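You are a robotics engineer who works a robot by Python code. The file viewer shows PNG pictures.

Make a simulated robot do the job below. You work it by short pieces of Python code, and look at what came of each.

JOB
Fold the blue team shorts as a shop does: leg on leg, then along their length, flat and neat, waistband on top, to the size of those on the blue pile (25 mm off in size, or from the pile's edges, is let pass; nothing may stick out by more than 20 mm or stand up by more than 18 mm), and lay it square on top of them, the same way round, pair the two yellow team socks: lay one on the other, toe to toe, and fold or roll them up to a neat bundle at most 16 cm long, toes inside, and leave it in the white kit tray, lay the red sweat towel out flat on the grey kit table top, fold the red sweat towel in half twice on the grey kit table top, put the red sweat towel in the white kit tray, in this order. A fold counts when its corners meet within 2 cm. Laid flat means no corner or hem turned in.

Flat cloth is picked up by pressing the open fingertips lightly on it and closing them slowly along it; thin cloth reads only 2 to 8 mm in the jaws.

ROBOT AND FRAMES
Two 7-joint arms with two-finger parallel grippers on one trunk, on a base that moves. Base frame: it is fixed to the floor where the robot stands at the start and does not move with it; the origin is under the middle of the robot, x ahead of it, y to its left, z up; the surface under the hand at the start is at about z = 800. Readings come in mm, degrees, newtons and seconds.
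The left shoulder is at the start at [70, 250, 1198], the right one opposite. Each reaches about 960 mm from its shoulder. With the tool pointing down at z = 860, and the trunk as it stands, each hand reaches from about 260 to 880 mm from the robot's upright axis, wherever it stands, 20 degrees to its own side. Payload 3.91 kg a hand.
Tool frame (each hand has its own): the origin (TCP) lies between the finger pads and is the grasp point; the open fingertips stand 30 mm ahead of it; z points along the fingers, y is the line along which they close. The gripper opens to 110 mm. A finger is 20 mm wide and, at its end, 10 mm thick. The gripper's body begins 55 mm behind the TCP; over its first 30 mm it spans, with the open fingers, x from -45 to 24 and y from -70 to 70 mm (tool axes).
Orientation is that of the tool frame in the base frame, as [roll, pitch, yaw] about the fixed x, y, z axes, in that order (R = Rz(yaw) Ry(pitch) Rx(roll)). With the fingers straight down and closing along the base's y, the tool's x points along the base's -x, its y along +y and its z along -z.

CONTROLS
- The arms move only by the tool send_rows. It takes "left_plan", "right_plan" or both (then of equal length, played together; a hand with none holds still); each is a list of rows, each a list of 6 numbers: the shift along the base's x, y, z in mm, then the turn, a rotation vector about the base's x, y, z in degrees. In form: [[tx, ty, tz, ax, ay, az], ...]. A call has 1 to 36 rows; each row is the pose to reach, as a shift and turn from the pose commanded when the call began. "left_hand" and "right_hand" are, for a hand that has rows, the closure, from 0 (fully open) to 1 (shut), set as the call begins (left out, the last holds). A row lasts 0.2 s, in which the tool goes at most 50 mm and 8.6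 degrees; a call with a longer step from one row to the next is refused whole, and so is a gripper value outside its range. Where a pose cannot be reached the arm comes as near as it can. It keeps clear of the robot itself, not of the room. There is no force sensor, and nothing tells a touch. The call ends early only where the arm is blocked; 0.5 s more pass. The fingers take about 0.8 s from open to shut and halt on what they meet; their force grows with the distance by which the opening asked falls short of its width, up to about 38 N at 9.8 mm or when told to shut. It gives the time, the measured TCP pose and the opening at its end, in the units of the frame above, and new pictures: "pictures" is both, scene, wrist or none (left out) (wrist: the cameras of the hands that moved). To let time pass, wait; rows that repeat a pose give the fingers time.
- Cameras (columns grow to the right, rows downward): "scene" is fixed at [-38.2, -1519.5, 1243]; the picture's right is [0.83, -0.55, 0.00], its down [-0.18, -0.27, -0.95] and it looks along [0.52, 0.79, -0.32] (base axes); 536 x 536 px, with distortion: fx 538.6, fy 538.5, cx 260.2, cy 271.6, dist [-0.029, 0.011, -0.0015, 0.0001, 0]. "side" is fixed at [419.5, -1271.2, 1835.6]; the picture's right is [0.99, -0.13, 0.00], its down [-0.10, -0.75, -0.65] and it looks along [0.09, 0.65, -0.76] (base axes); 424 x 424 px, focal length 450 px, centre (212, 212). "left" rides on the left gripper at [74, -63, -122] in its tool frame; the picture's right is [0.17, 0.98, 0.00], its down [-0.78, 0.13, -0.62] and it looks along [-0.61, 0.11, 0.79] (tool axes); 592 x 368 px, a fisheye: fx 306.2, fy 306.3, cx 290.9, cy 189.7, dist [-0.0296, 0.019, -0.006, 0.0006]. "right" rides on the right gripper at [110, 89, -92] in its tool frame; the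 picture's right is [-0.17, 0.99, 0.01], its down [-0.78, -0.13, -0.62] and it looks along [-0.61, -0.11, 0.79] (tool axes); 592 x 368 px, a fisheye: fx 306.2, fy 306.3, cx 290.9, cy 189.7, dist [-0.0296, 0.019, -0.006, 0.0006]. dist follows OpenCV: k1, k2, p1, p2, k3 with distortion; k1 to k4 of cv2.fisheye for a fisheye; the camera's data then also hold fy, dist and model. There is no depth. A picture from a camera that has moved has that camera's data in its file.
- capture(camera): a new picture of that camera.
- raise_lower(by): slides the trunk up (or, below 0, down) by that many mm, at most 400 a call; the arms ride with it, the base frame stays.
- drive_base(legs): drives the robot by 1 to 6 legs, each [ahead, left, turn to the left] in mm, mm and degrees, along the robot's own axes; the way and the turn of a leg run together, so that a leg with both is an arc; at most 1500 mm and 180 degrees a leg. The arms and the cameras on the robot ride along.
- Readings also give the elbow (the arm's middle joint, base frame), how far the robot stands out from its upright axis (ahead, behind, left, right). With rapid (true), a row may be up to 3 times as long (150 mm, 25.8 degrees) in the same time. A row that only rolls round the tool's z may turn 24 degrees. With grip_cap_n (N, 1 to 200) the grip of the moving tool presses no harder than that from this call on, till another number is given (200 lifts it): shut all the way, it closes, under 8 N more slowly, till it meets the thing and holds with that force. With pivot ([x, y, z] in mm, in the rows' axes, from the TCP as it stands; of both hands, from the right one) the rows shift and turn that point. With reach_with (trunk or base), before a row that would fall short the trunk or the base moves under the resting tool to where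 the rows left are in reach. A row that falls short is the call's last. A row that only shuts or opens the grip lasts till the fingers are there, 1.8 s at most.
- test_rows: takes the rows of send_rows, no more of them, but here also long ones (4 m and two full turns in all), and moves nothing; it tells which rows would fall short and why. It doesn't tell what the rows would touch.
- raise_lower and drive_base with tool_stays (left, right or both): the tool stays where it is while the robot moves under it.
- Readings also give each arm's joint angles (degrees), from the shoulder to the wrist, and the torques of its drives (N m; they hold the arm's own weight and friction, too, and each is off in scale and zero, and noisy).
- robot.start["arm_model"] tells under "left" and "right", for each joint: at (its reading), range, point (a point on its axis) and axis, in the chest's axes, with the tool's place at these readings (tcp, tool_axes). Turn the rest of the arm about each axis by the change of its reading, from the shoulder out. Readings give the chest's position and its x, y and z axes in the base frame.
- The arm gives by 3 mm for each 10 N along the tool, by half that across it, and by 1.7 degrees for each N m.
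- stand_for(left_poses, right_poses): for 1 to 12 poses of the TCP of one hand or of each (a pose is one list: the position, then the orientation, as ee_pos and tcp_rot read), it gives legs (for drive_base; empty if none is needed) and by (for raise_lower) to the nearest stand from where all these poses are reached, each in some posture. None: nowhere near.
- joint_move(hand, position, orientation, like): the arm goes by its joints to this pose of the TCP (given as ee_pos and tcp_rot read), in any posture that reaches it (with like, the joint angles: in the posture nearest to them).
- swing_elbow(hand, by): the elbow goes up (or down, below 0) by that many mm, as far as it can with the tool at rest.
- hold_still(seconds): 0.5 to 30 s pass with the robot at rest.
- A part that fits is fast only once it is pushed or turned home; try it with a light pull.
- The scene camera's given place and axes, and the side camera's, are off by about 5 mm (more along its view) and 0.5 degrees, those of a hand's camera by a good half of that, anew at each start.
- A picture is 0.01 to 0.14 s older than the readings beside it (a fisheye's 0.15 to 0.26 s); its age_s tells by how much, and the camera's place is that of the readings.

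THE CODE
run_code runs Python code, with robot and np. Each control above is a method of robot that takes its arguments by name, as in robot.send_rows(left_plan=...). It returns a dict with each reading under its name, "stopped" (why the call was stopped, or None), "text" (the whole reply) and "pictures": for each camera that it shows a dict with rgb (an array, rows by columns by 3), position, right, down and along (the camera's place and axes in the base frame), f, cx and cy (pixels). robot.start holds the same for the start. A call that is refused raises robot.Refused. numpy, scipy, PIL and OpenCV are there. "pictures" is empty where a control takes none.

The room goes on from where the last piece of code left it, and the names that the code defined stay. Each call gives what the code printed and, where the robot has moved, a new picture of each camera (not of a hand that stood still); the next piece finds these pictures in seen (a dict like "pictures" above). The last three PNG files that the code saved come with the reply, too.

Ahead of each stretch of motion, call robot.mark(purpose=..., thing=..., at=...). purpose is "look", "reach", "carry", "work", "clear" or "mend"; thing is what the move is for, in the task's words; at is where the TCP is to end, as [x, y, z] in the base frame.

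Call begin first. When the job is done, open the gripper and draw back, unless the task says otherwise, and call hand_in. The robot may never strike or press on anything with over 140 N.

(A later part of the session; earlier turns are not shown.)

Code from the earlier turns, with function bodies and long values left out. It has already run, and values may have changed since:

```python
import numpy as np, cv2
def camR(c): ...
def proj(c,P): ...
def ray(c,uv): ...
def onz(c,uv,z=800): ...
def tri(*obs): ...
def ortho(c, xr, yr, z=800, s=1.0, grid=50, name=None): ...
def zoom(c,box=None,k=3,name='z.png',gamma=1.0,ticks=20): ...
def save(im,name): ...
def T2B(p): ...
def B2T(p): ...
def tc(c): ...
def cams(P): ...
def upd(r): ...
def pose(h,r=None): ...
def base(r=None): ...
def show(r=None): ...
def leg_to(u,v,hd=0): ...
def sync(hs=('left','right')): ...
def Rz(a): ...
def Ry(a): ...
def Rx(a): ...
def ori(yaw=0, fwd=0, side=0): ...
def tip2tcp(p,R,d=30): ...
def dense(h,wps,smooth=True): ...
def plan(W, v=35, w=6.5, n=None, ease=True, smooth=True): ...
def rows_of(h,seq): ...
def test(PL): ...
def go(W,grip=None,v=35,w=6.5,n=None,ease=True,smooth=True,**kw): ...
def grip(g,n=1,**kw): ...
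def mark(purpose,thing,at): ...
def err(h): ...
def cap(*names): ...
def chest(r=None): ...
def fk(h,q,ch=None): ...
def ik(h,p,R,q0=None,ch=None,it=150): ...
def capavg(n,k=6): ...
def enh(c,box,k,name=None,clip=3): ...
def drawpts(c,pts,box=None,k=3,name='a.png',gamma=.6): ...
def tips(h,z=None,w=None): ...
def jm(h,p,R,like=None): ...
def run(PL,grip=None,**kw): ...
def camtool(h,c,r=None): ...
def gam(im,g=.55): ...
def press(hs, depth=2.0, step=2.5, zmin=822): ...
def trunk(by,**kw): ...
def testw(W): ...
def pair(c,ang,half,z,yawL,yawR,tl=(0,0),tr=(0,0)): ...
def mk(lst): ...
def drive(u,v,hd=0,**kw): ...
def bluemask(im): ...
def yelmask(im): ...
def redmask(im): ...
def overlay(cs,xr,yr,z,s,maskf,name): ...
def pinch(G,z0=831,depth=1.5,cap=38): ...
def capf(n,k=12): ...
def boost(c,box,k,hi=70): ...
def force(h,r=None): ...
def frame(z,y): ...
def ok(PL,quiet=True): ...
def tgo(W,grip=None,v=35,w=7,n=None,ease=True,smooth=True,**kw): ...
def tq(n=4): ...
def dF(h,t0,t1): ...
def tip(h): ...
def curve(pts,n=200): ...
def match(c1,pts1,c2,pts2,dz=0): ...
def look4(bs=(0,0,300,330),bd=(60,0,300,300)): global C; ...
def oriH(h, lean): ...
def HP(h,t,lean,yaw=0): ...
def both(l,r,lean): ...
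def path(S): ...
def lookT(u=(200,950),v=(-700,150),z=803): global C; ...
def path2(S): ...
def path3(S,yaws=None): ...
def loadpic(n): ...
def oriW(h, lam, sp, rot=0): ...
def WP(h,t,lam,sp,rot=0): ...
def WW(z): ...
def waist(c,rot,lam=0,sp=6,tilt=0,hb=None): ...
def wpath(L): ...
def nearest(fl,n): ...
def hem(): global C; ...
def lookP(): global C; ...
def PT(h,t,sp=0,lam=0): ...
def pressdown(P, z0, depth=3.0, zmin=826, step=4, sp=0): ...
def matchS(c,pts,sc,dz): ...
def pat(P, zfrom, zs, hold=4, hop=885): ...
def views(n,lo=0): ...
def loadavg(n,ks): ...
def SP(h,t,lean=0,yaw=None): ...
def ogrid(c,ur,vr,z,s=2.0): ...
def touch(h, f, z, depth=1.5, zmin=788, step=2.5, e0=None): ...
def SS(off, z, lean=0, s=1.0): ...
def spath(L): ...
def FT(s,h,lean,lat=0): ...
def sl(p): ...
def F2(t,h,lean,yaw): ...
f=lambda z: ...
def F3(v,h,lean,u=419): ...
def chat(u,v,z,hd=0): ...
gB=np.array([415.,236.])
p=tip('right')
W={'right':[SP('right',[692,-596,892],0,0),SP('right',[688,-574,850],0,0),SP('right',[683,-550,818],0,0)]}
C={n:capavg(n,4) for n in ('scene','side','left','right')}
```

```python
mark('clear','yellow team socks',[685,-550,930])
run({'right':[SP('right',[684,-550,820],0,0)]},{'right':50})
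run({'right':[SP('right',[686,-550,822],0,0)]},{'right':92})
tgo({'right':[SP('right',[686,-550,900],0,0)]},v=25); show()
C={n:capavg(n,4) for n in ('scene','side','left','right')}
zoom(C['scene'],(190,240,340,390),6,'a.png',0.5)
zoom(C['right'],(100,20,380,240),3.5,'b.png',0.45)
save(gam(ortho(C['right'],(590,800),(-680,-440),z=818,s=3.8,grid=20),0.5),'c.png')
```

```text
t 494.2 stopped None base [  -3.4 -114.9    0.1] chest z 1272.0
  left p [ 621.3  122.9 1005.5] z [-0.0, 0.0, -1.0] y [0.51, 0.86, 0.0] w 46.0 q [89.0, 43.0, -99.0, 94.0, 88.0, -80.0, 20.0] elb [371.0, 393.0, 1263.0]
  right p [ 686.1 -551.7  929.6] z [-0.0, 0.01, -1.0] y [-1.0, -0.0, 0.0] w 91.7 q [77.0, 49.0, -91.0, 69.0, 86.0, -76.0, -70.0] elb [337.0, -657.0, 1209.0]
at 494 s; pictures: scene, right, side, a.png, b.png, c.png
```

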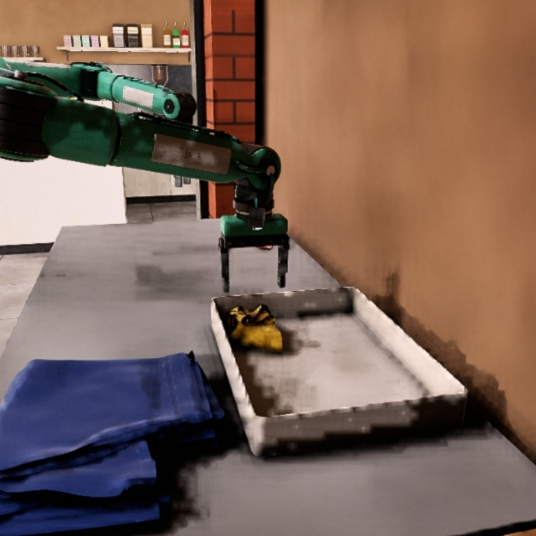

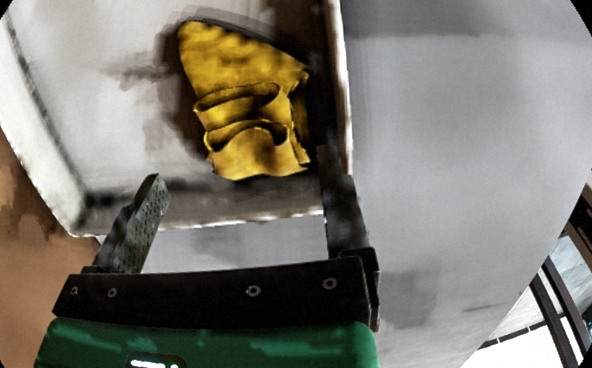

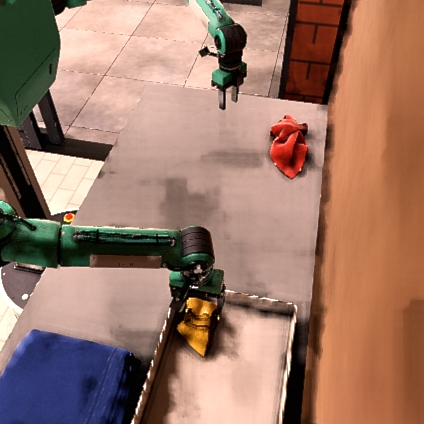

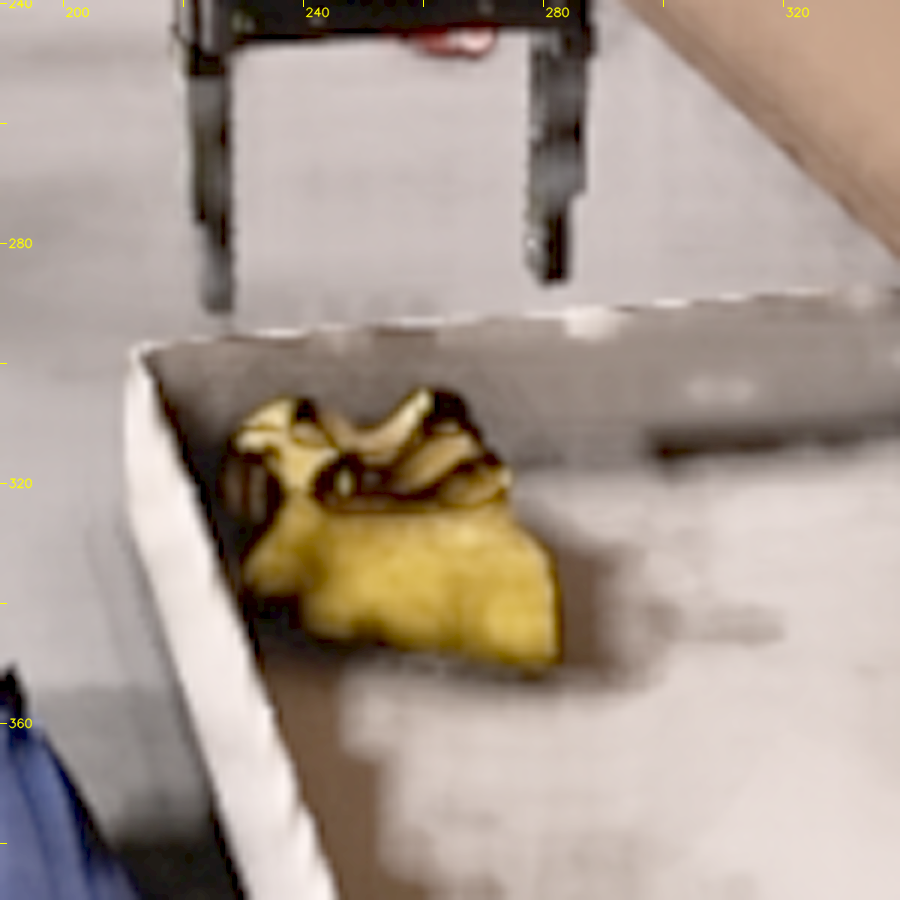

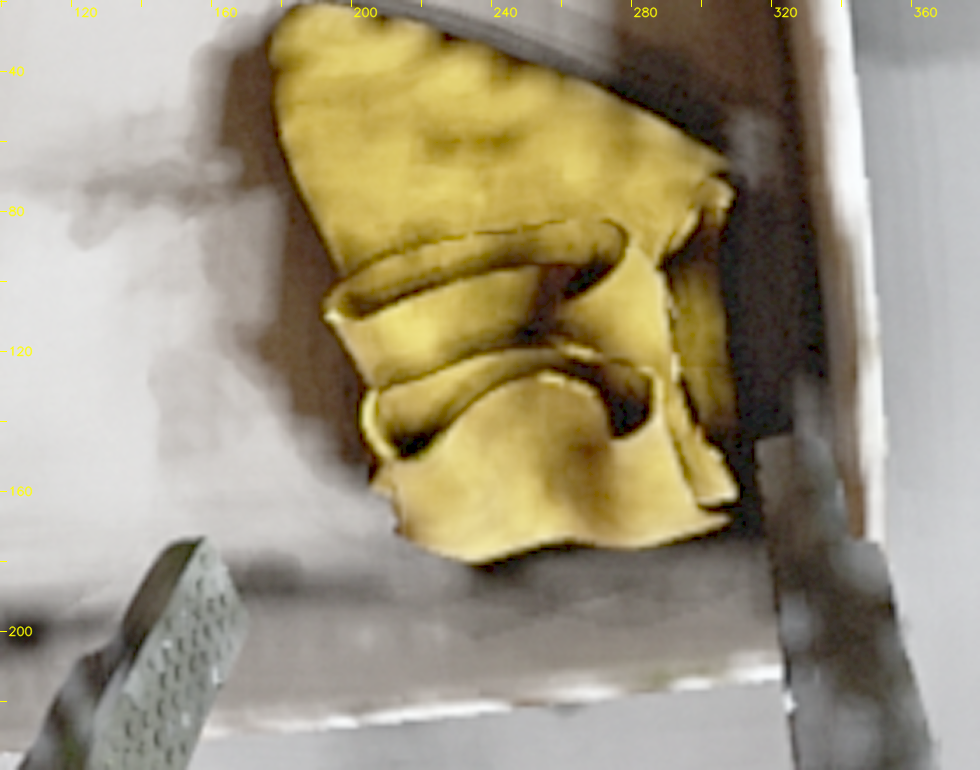

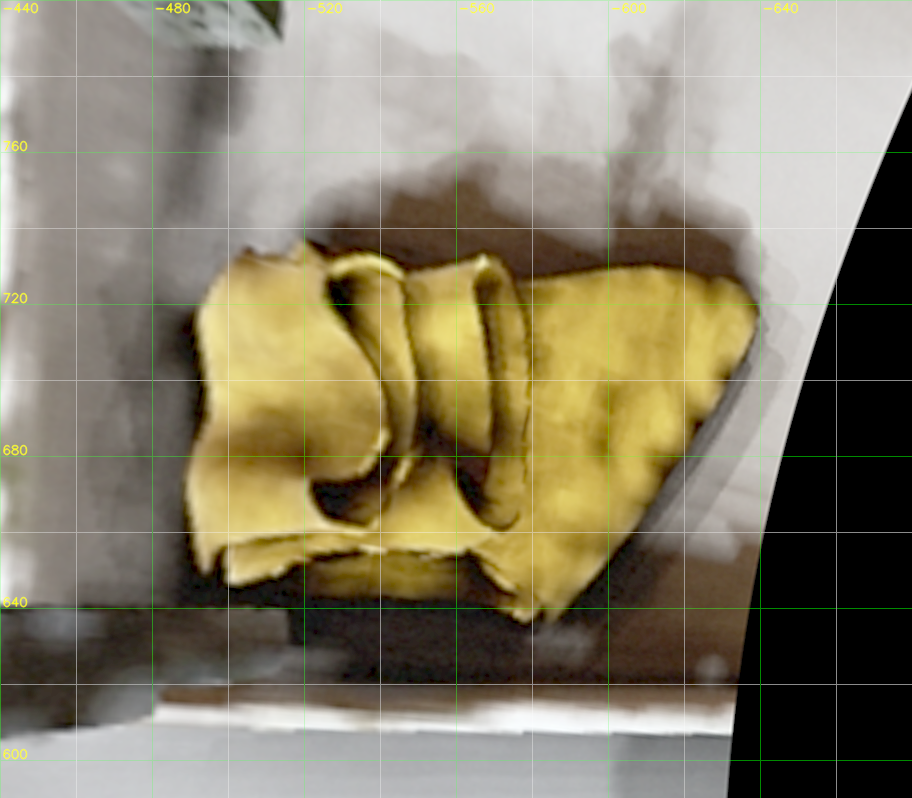

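```python
def OP(t,yaw=0,fwd=0,side=0):
    R=ori(yaw,fwd,side); return (tip2tcp(np.array(t,float),R),R)
W={'left':[OP([690,135,965],-15,6),OP([775,140,945],0,12)],
   'right':[SP('right',[640,-480,945],0,8),SP('right',[540,-300,960],0,30)]}
PL=plan(W,40,7); print(ok(PL))
mark('reach','red sweat towel',[769,140,974])
tgo(W,grip={'right':46,'left':46},v=40,w=7); show()
C={n:capavg(n,6) for n in ('scene','side','left','right')}
zoom(C['left'],(150,20,592,260),2.3,'a.png',0.55)
save(gam(ortho(C['left'],(700,960),(-30,400),z=815,s=2.3,grid=20),0.55),'b.png')
zoom(C['side'],(160,280,240,370),10,'c.png',0.6)
```

```text
True
t 497.3 stopped None base [  -3.4 -114.9    0.1] chest z 1273.0
  left p [769.2 138.9 974.3] z [0.21, 0.0, -0.98] y [0.0, 1.0, 0.0] w 46.0 q [84.0, 32.0, -97.0, 66.0, 82.0, -69.0, 36.0] elb [414.0, 327.0, 1236.0]
  right p [ 540.8 -302.1  989.6] z [-0.0, 0.0, -1.0] y [-0.87, -0.5, -0.0] w 46.8 q [82.0, 44.0, -94.0, 109.0, 81.0, -83.0, -54.0] elb [367.0, -630.0, 1229.0]
at 497 s; pictures: scene, right, left, side, a.png, b.png, c.png
```

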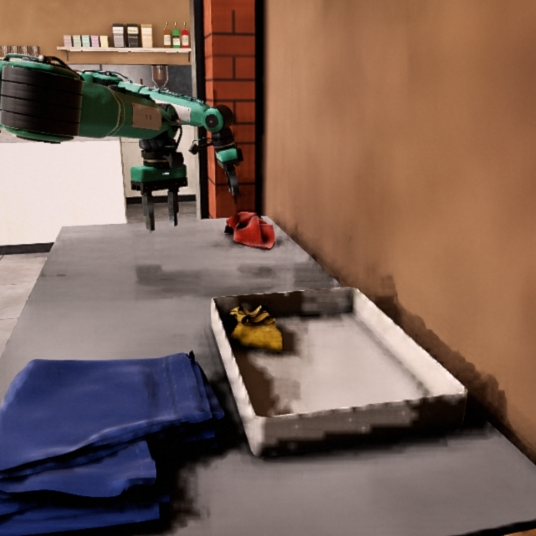

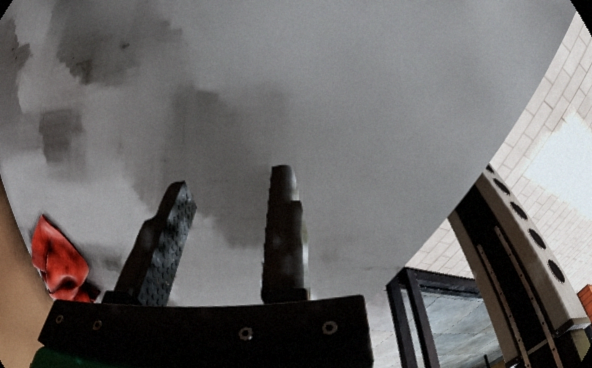

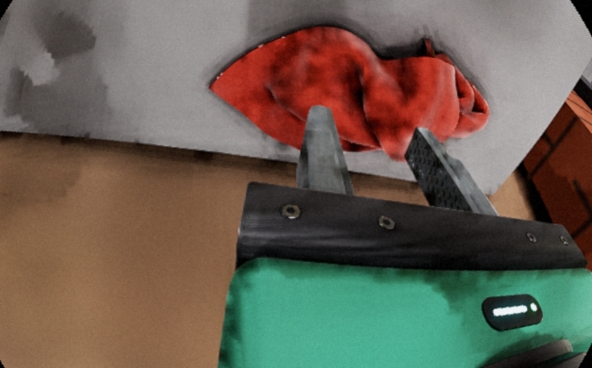

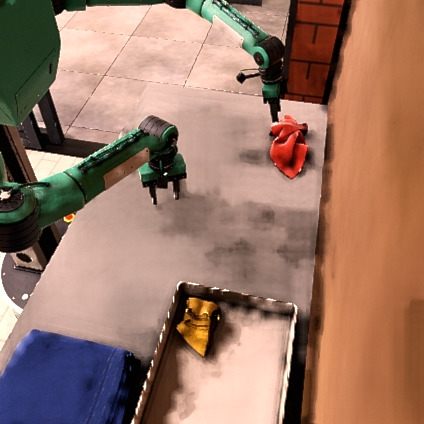

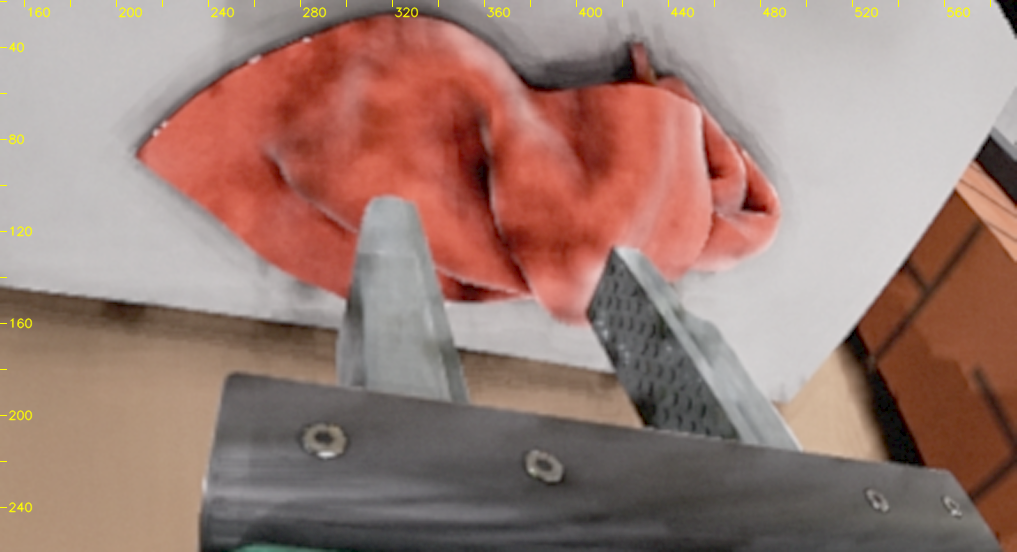

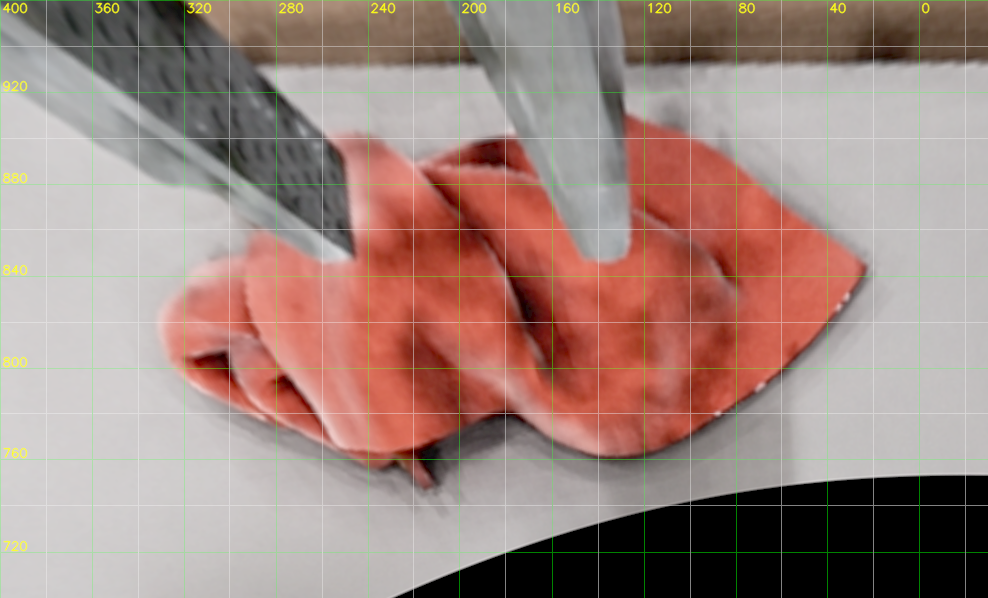

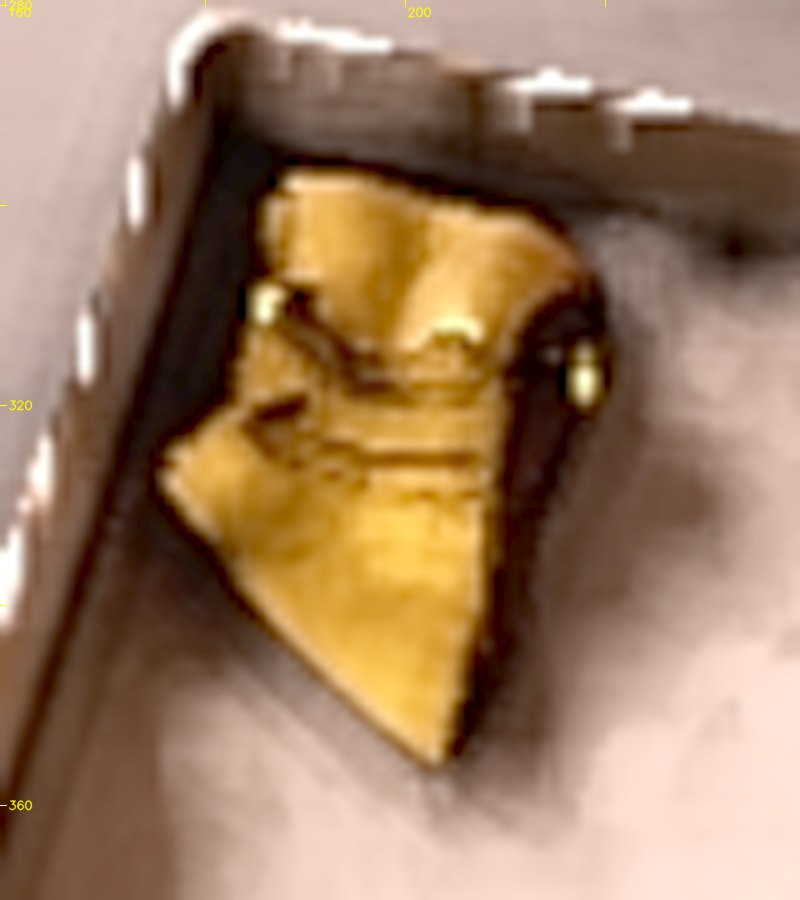

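```python
print('A',tri((C['left'],(209,87.5)),(C['side'],(291,178.5))),onz(C['left'],(209,87.5),803),onz(C['side'],(291,178.5),803))
print('tab',onz(C['left'],(427,39),805))
a=np.ravel(onz(C['side'],(203,356),808)); b=np.ravel(onz(C['side'],(187,297),830)); c_=np.ravel(onz(C['side'],(218,305),825)); print(a,b,c_,np.linalg.norm((a-b)[:2]))
for cz in (1273,1220,1170):
    for fw in (8,14,20,26):
        q,e,a_,pts=ik('left',*OP([850,30,802],0,fw),ch=chat(-3.4,-114.9,cz)); print(cz,fw,q.round(),round(e,1),round(a_,1))
```

```text
A (array([855.5,  19.1, 796.8]), [0.1, 0.1]) [[851.6  20.7 803. ]] [[855.3  12.7 803. ]]
tab [[751. 219. 805.]]
[ 717.6 -628.2  808. ] [ 644.4 -495.9  830. ] [ 725.2 -498.   825. ] 151.16897913041004
1273 8 [ 70.  -7. -90.   2.  86. -63.  10.] 36.1 0.2
1273 14 [ 70.  -7. -88.   2.  81. -57.  11.] 16.3 0.1
1273 20 [ 68.   0. -80.  18.  67. -53.  21.] 0.0 0.0
1273 26 [ 66.   7. -81.  32.  58. -50.  33.] 0.0 0.0
1220 8 [ 75.  -7. -88.   2.  84. -67.  10.] 19.8 0.2
1220 14 [ 73.  -2. -80.  13.  72. -63.  17.] 0.0 0.0
1220 20 [ 71.   7. -82.  32.  65. -60.  29.] 0.0 0.0
1220 26 [ 69.  12. -82.  42.  58. -56.  37.] 0.0 0.0
1170 8 [ 78.  -7. -83.   2.  80. -71.  10.] 8.3 0.1
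1170 14 [ 76.   5. -82.  27.  72. -68.  24.] 0.0 0.0
1170 20 [ 75.  11. -82.  40.  66. -64.  32.] 0.0 0.0
1170 26 [ 73.  14. -82.  48.  59. -61.  39.] 0.0 0.0
at 497 s; pictures: none, as the robot has not moved
```

```python
gA=np.array([856.,31.])
mark('reach','red sweat towel',[gA[0]-7,gA[1],880])
tgo({'left':[OP([gA[0],gA[1],922],0,15,3)]},grip={'left':50},v=35,w=7)
trunk(-72); show()
C={n:capavg(n,6) for n in ('scene','side','left','right')}
zoom(C['left'],(150,20,592,260),2.3,'a.png',0.55)
save(gam(ortho(C['left'],(760,940),(-40,200),z=803,s=4,grid=20),0.55),'b.png')
print(tips('left',803))
```

```text
t 501.0 stopped None base [  -3.4 -114.9    0.1] chest z 1200.8
  left p [848.7  28.2 880.2] z [0.25, 0.05, -0.97] y [-0.02, 1.0, 0.05] w 50.3 q [82.0, 6.0, -98.0, 32.0, 82.0, -67.0, 30.0] elb [461.0, 160.0, 1140.0]
  right p [ 540.  -302.2  918. ] z [0.0, 0.0, -1.0] y [-0.87, -0.5, -0.0] w 46.8 q [82.0, 44.0, -94.0, 109.0, 82.0, -83.0, -54.0] elb [367.0, -630.0, 1159.0]
[[866.5   4.8 803. ]
 [865.6  55.  803. ]
 [847.1   4.7 803. ]
 [846.3  54.9 803. ]]
at 501 s; pictures: scene, right, left, side, a.png, b.png
```

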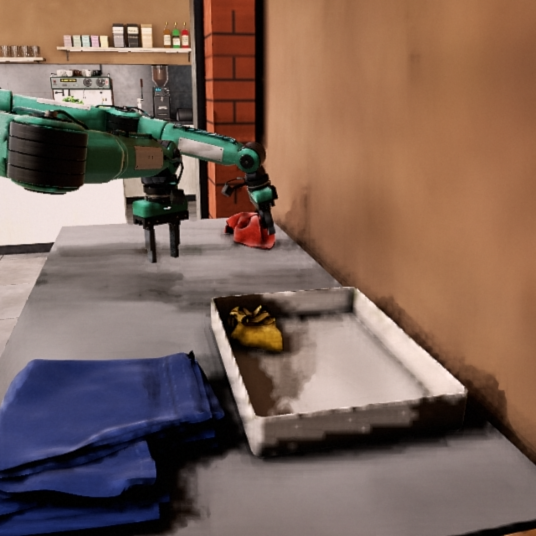

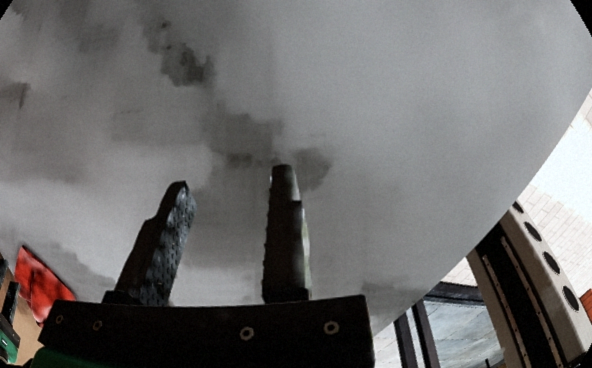

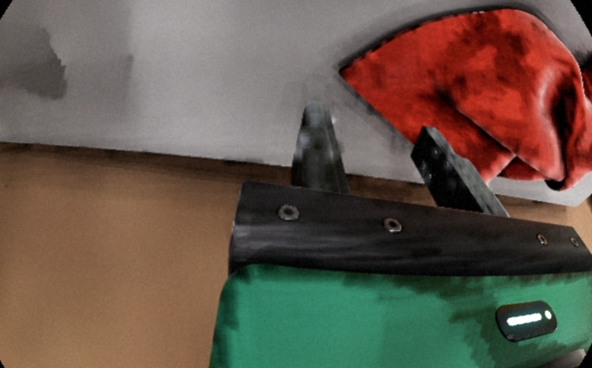

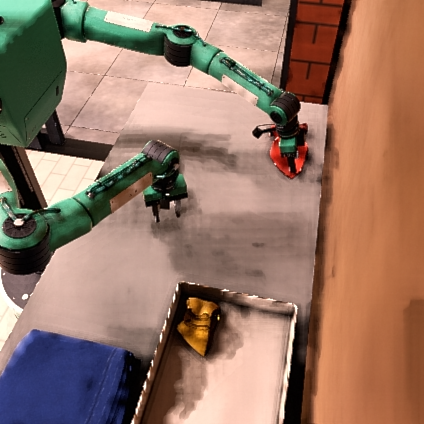

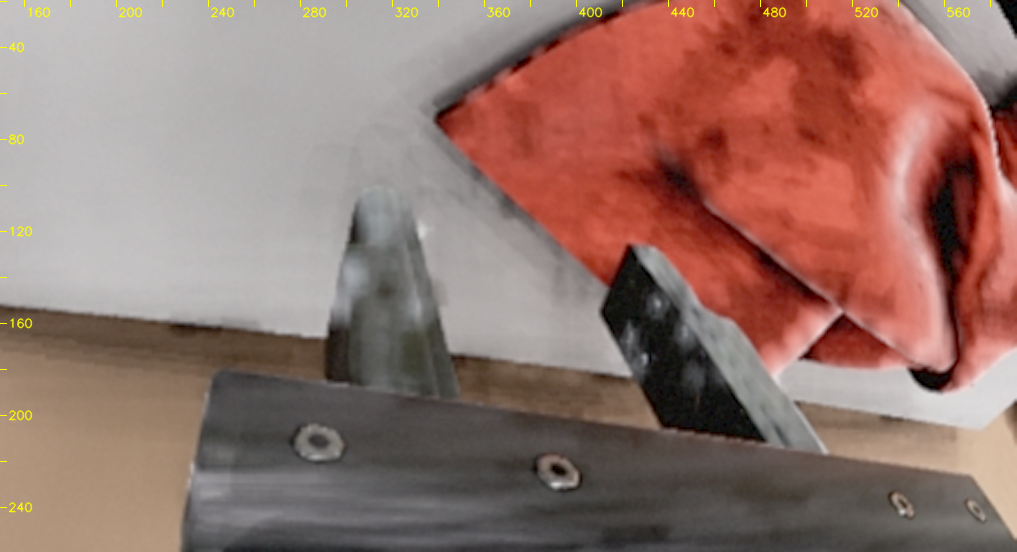

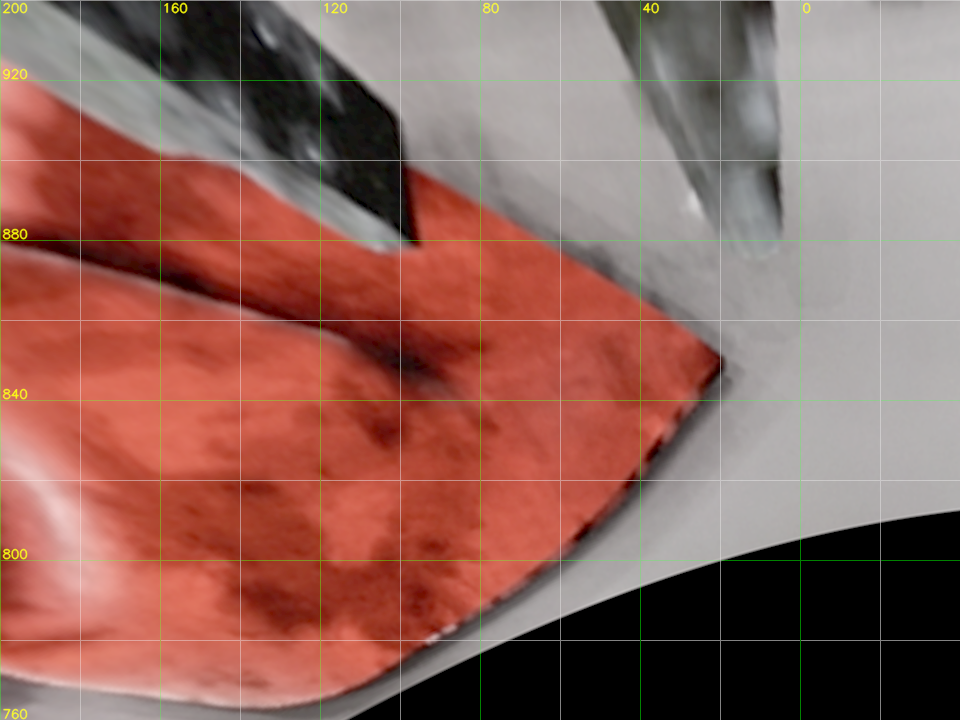

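```python
gA=np.array([850.,31.])
mark('reach','red sweat towel',[gA[0]-7,gA[1],832])
e0=err('left')[2]; print(e0)
f=lambda z: OP([gA[0],gA[1],z],8,15,3.5)
tgo({'left':[f(810)]},v=18); e0=err('left')[2]; print(e0)
z=touch('left',f,804,1.5,e0=min(e0,0.5),step=2)
for w in (38,26,14): grip({'left':w},1,grip_cap_n=25)
grip({'left':0},2)
show(); print(err('left'))
C={n:capavg(n,4) for n in ('scene','side','left','right')}
zoom(C['left'],(240,0,540,240),3.3,'a.png',0.55)
zoom(C['scene'],(215,190,295,260),10,'b.png',0.55)
zoom(C['right'],(0,210,120,340),7,'c.png',0.55)
```

```text
0.0
-1.0237253974054283
left z cmd 800 give 2.9
t 507.9 stopped None base [  -3.4 -114.9    0.1] chest z 1200.7
  left p [842.3  27.9 831.1] z [0.25, 0.1, -0.96] y [-0.15, 0.99, 0.07] w 3.5 q [78.0, 3.0, -98.0, 27.0, 79.0, -64.0, 37.0] elb [456.0, 138.0, 1112.0]
  right p [ 540.2 -302.8  917.8] z [0.0, 0.0, -1.0] y [-0.87, -0.5, -0.0] w 46.8 q [82.0, 44.0, -94.0, 109.0, 82.0, -83.0, -54.0] elb [367.0, -630.0, 1159.0]
[-0.2 -0.2  2.2]
at 508 s; pictures: scene, left, side, a.png, b.png, c.png
```

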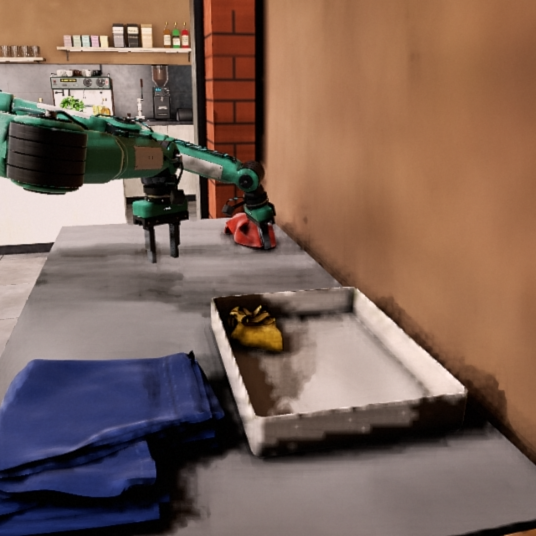

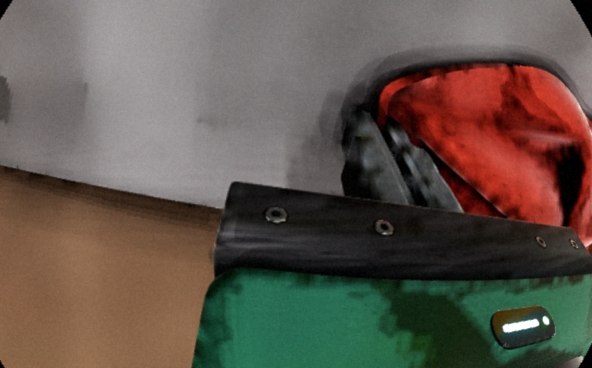

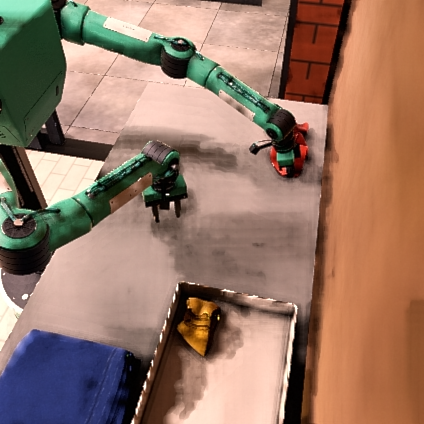

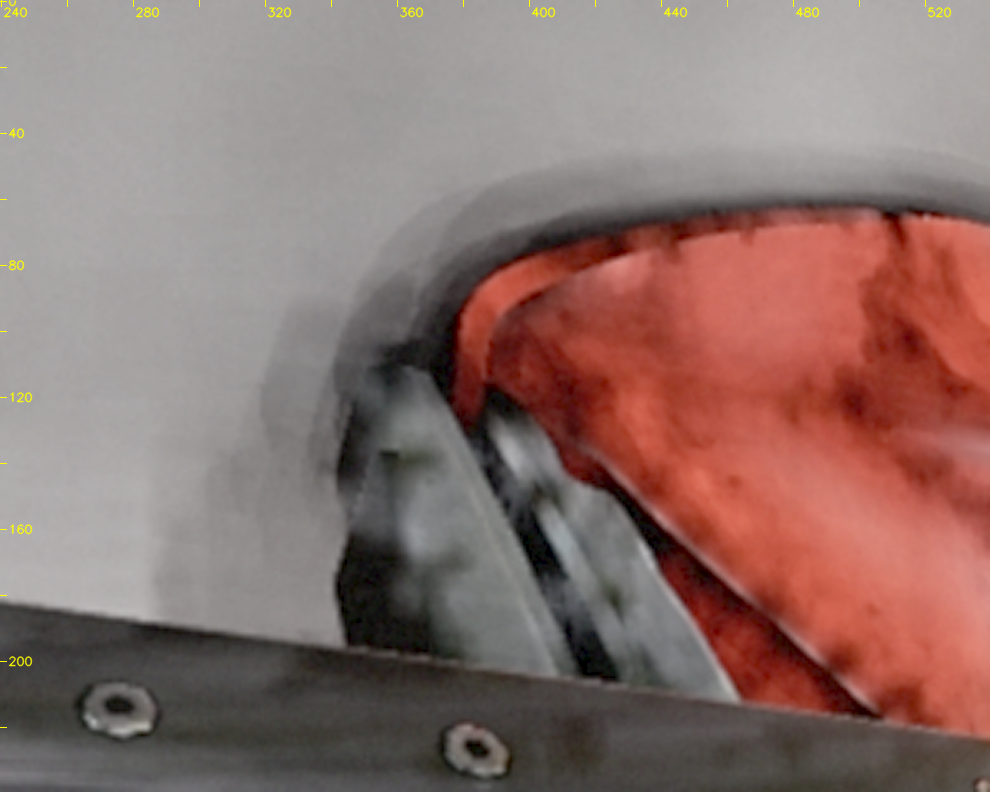

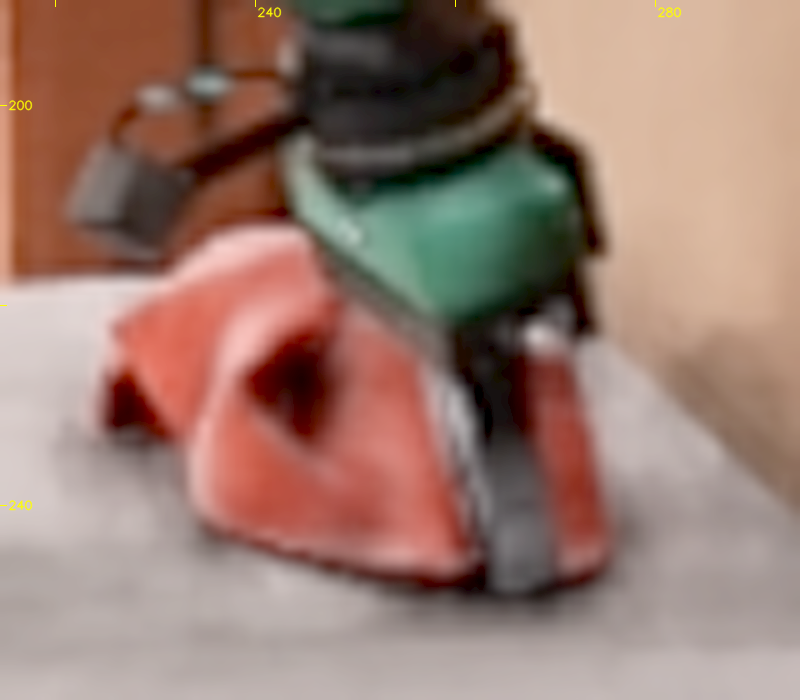

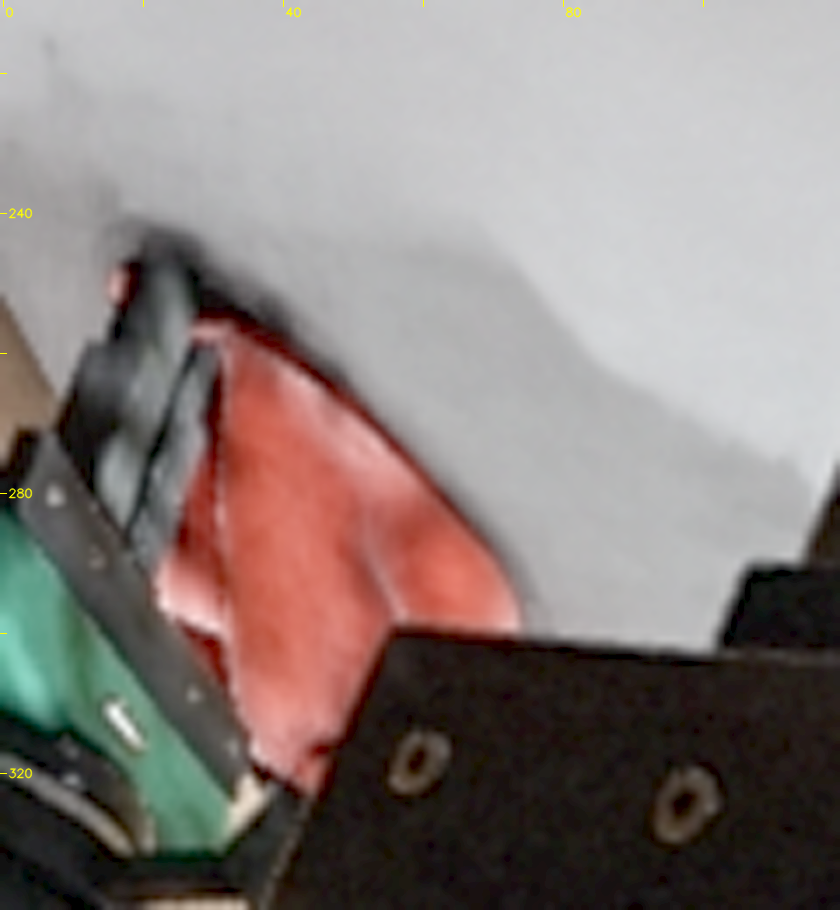

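```python
mark('carry','red sweat towel',[590,55,1260])
trunk(170); show()
W={'left':[OP([760,45,1090],-15,18,2),OP([600,40,1235],-55,25)]}
PL=plan(W,35,7); print(ok(PL))
tgo(W,v=35,w=7); show()
C={n:capavg(n,4) for n in ('scene','side','left','right')}
zoom(C['scene'],(80,30,300,280),4,'a.png',0.55)
zoom(C['side'],(160,0,330,200),5,'b.png',0.55)
save(np.vstack([gam(C['left']['rgb'],0.5),gam(C['right']['rgb'],0.5)]),'c.png')
```

```text
t 510.9 stopped None base [  -3.4 -114.9    0.1] chest z 1370.2
  left p [842.8  27.2 996.5] z [0.25, 0.1, -0.96] y [-0.15, 0.99, 0.06] w 3.5 q [78.0, 3.0, -99.0, 27.0, 80.0, -64.0, 37.0] elb [456.0, 138.0, 1281.0]
  right p [ 540.6 -303.1 1086.2] z [-0.0, 0.01, -1.0] y [-0.87, -0.5, -0.0] w 46.8 q [82.0, 44.0, -94.0, 109.0, 81.0, -82.0, -54.0] elb [367.0, -630.0, 1329.0]
True
t 514.6 stopped None base [  -3.4 -114.9    0.1] chest z 1368.3
  left p [ 592.6   51.7 1263.5] z [0.24, -0.35, -0.91] y [0.82, 0.58, -0.01] w 3.1 q [98.0, 50.0, -89.0, 109.0, 95.0, -70.0, 5.0] elb [338.0, 425.0, 1405.0]
  right p [ 540.6 -302.1 1087.5] z [-0.0, 0.0, -1.0] y [-0.87, -0.5, -0.0] w 46.8 q [82.0, 44.0, -94.0, 109.0, 82.0, -83.0, -54.0] elb [367.0, -630.0, 1328.0]
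at 515 s; pictures: scene, right, left, side, a.png, b.png, c.png
```

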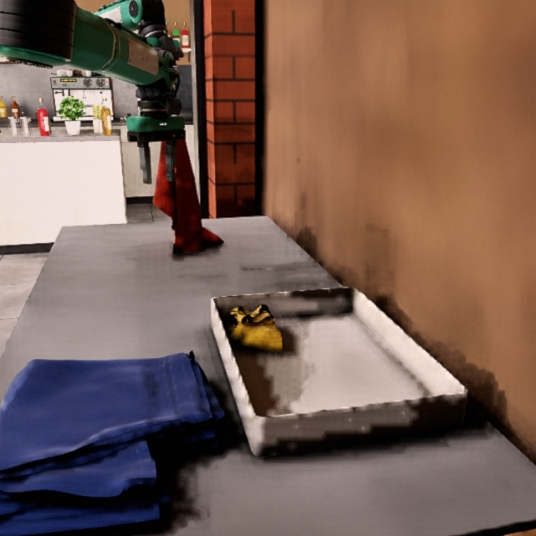

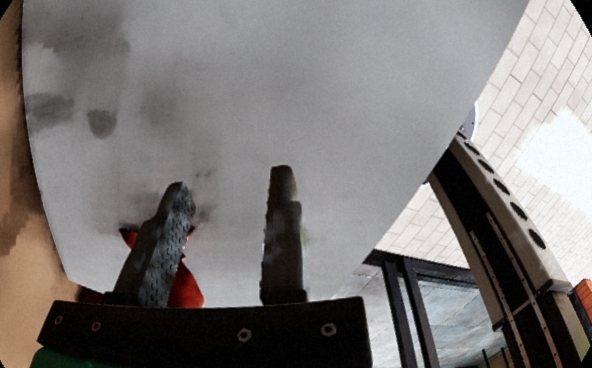

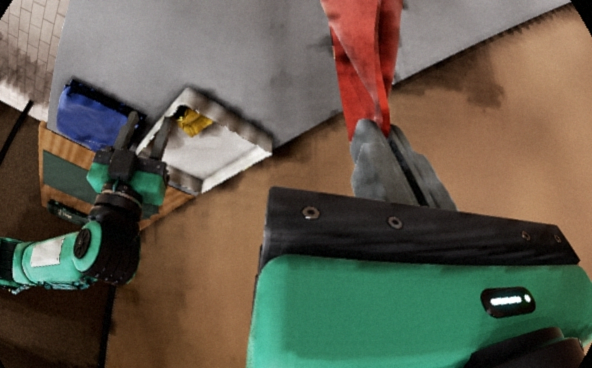

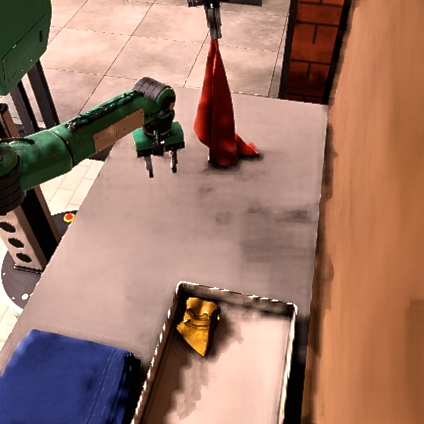

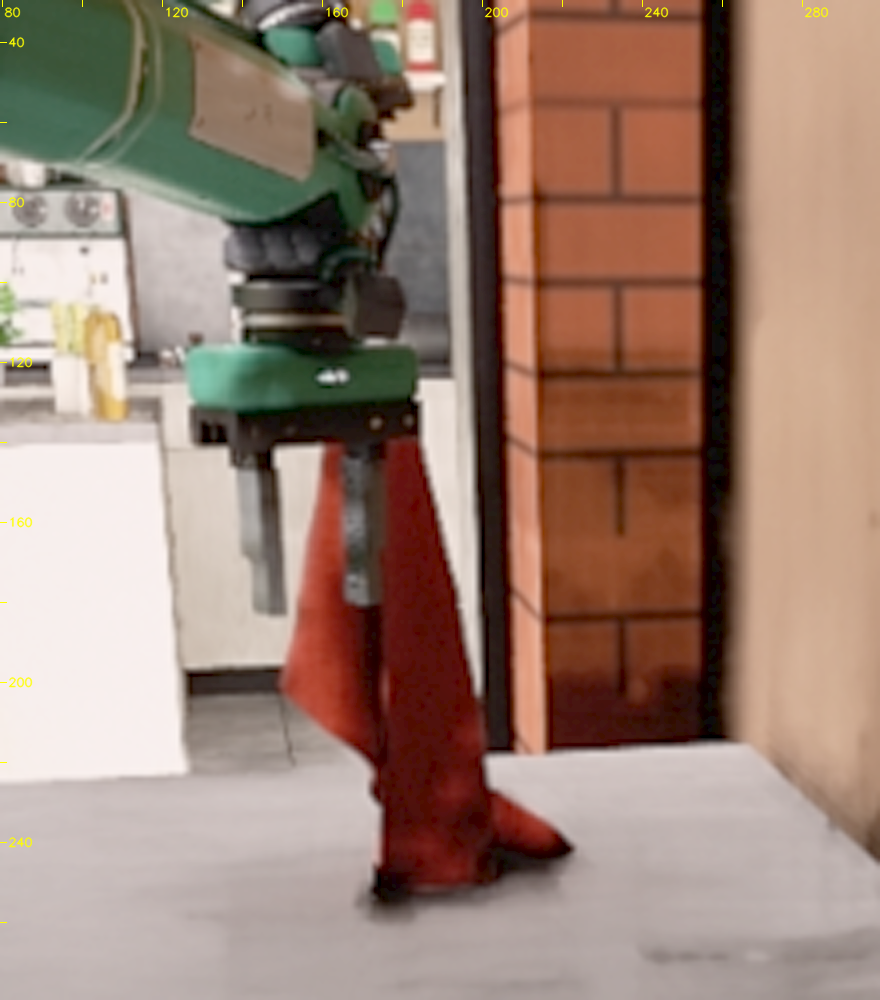

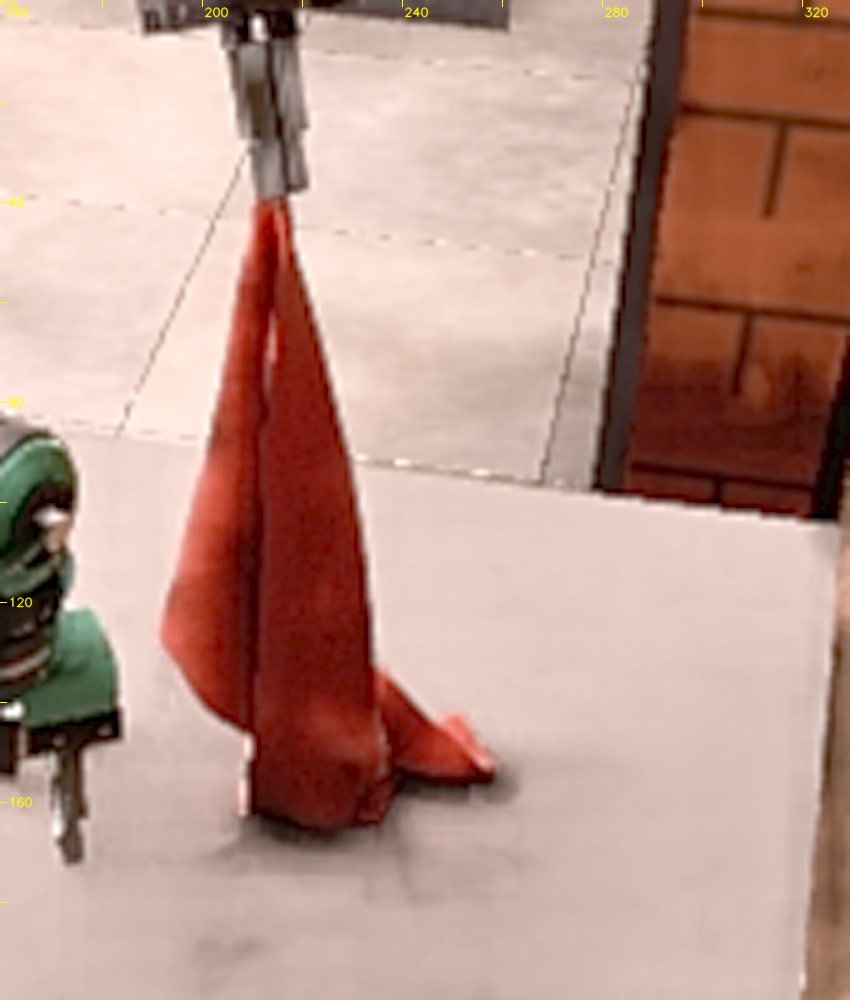

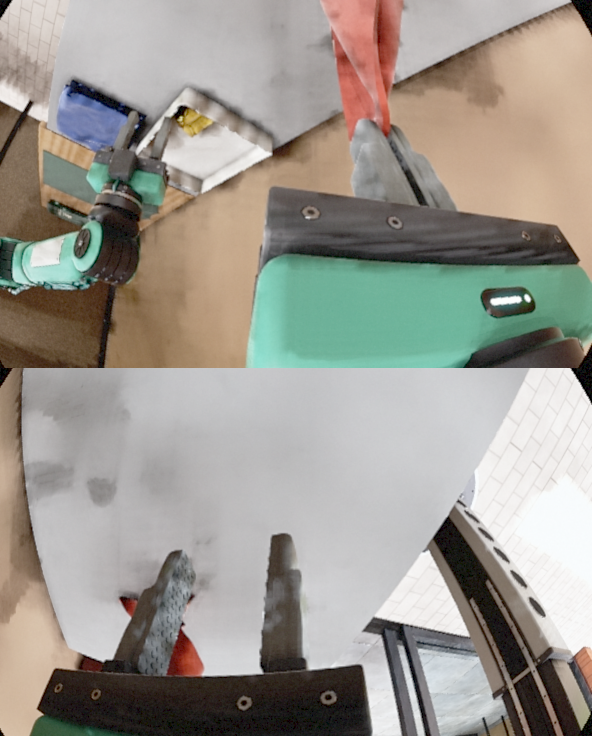

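```python
C={n:capavg(n,10) for n in ('scene','side','left','right')}
zoom(C['scene'],(135,140,235,270),8,'a.png',0.45)
zoom(C['side'],(180,30,270,175),7,'b.png',0.45)
zoom(C['right'],(100,200,240,320),7,'c.png',0.45)
B,e=tri((C['scene'],(149,200.5)),(C['side'],(191.5,126.5))); print('B',B,e,np.linalg.norm(B-tip('left')))
for n in ('left','right'): print(n,proj(C[n],B))
print('D',tri((C['scene'],(173,252)),(C['side'],(208,162))))
print('C',tri((C['scene'],(222,242)),(C['side'],(258,154))))
print(tip('left'))
```

```text
B [528.4   7.3 962.2] [2.6, 2.6] 283.92902282084515
left [[282.2 -55.9]]
right [[206.8 305.8]]
D (array([581. ,  15.3, 815.2]), [1.6, 1.6])
C (array([733.7,  95.3, 811.9]), [0.2, 0.2])
[ 600.   40. 1235.]
at 518 s; pictures: a.png, b.png, c.png
```

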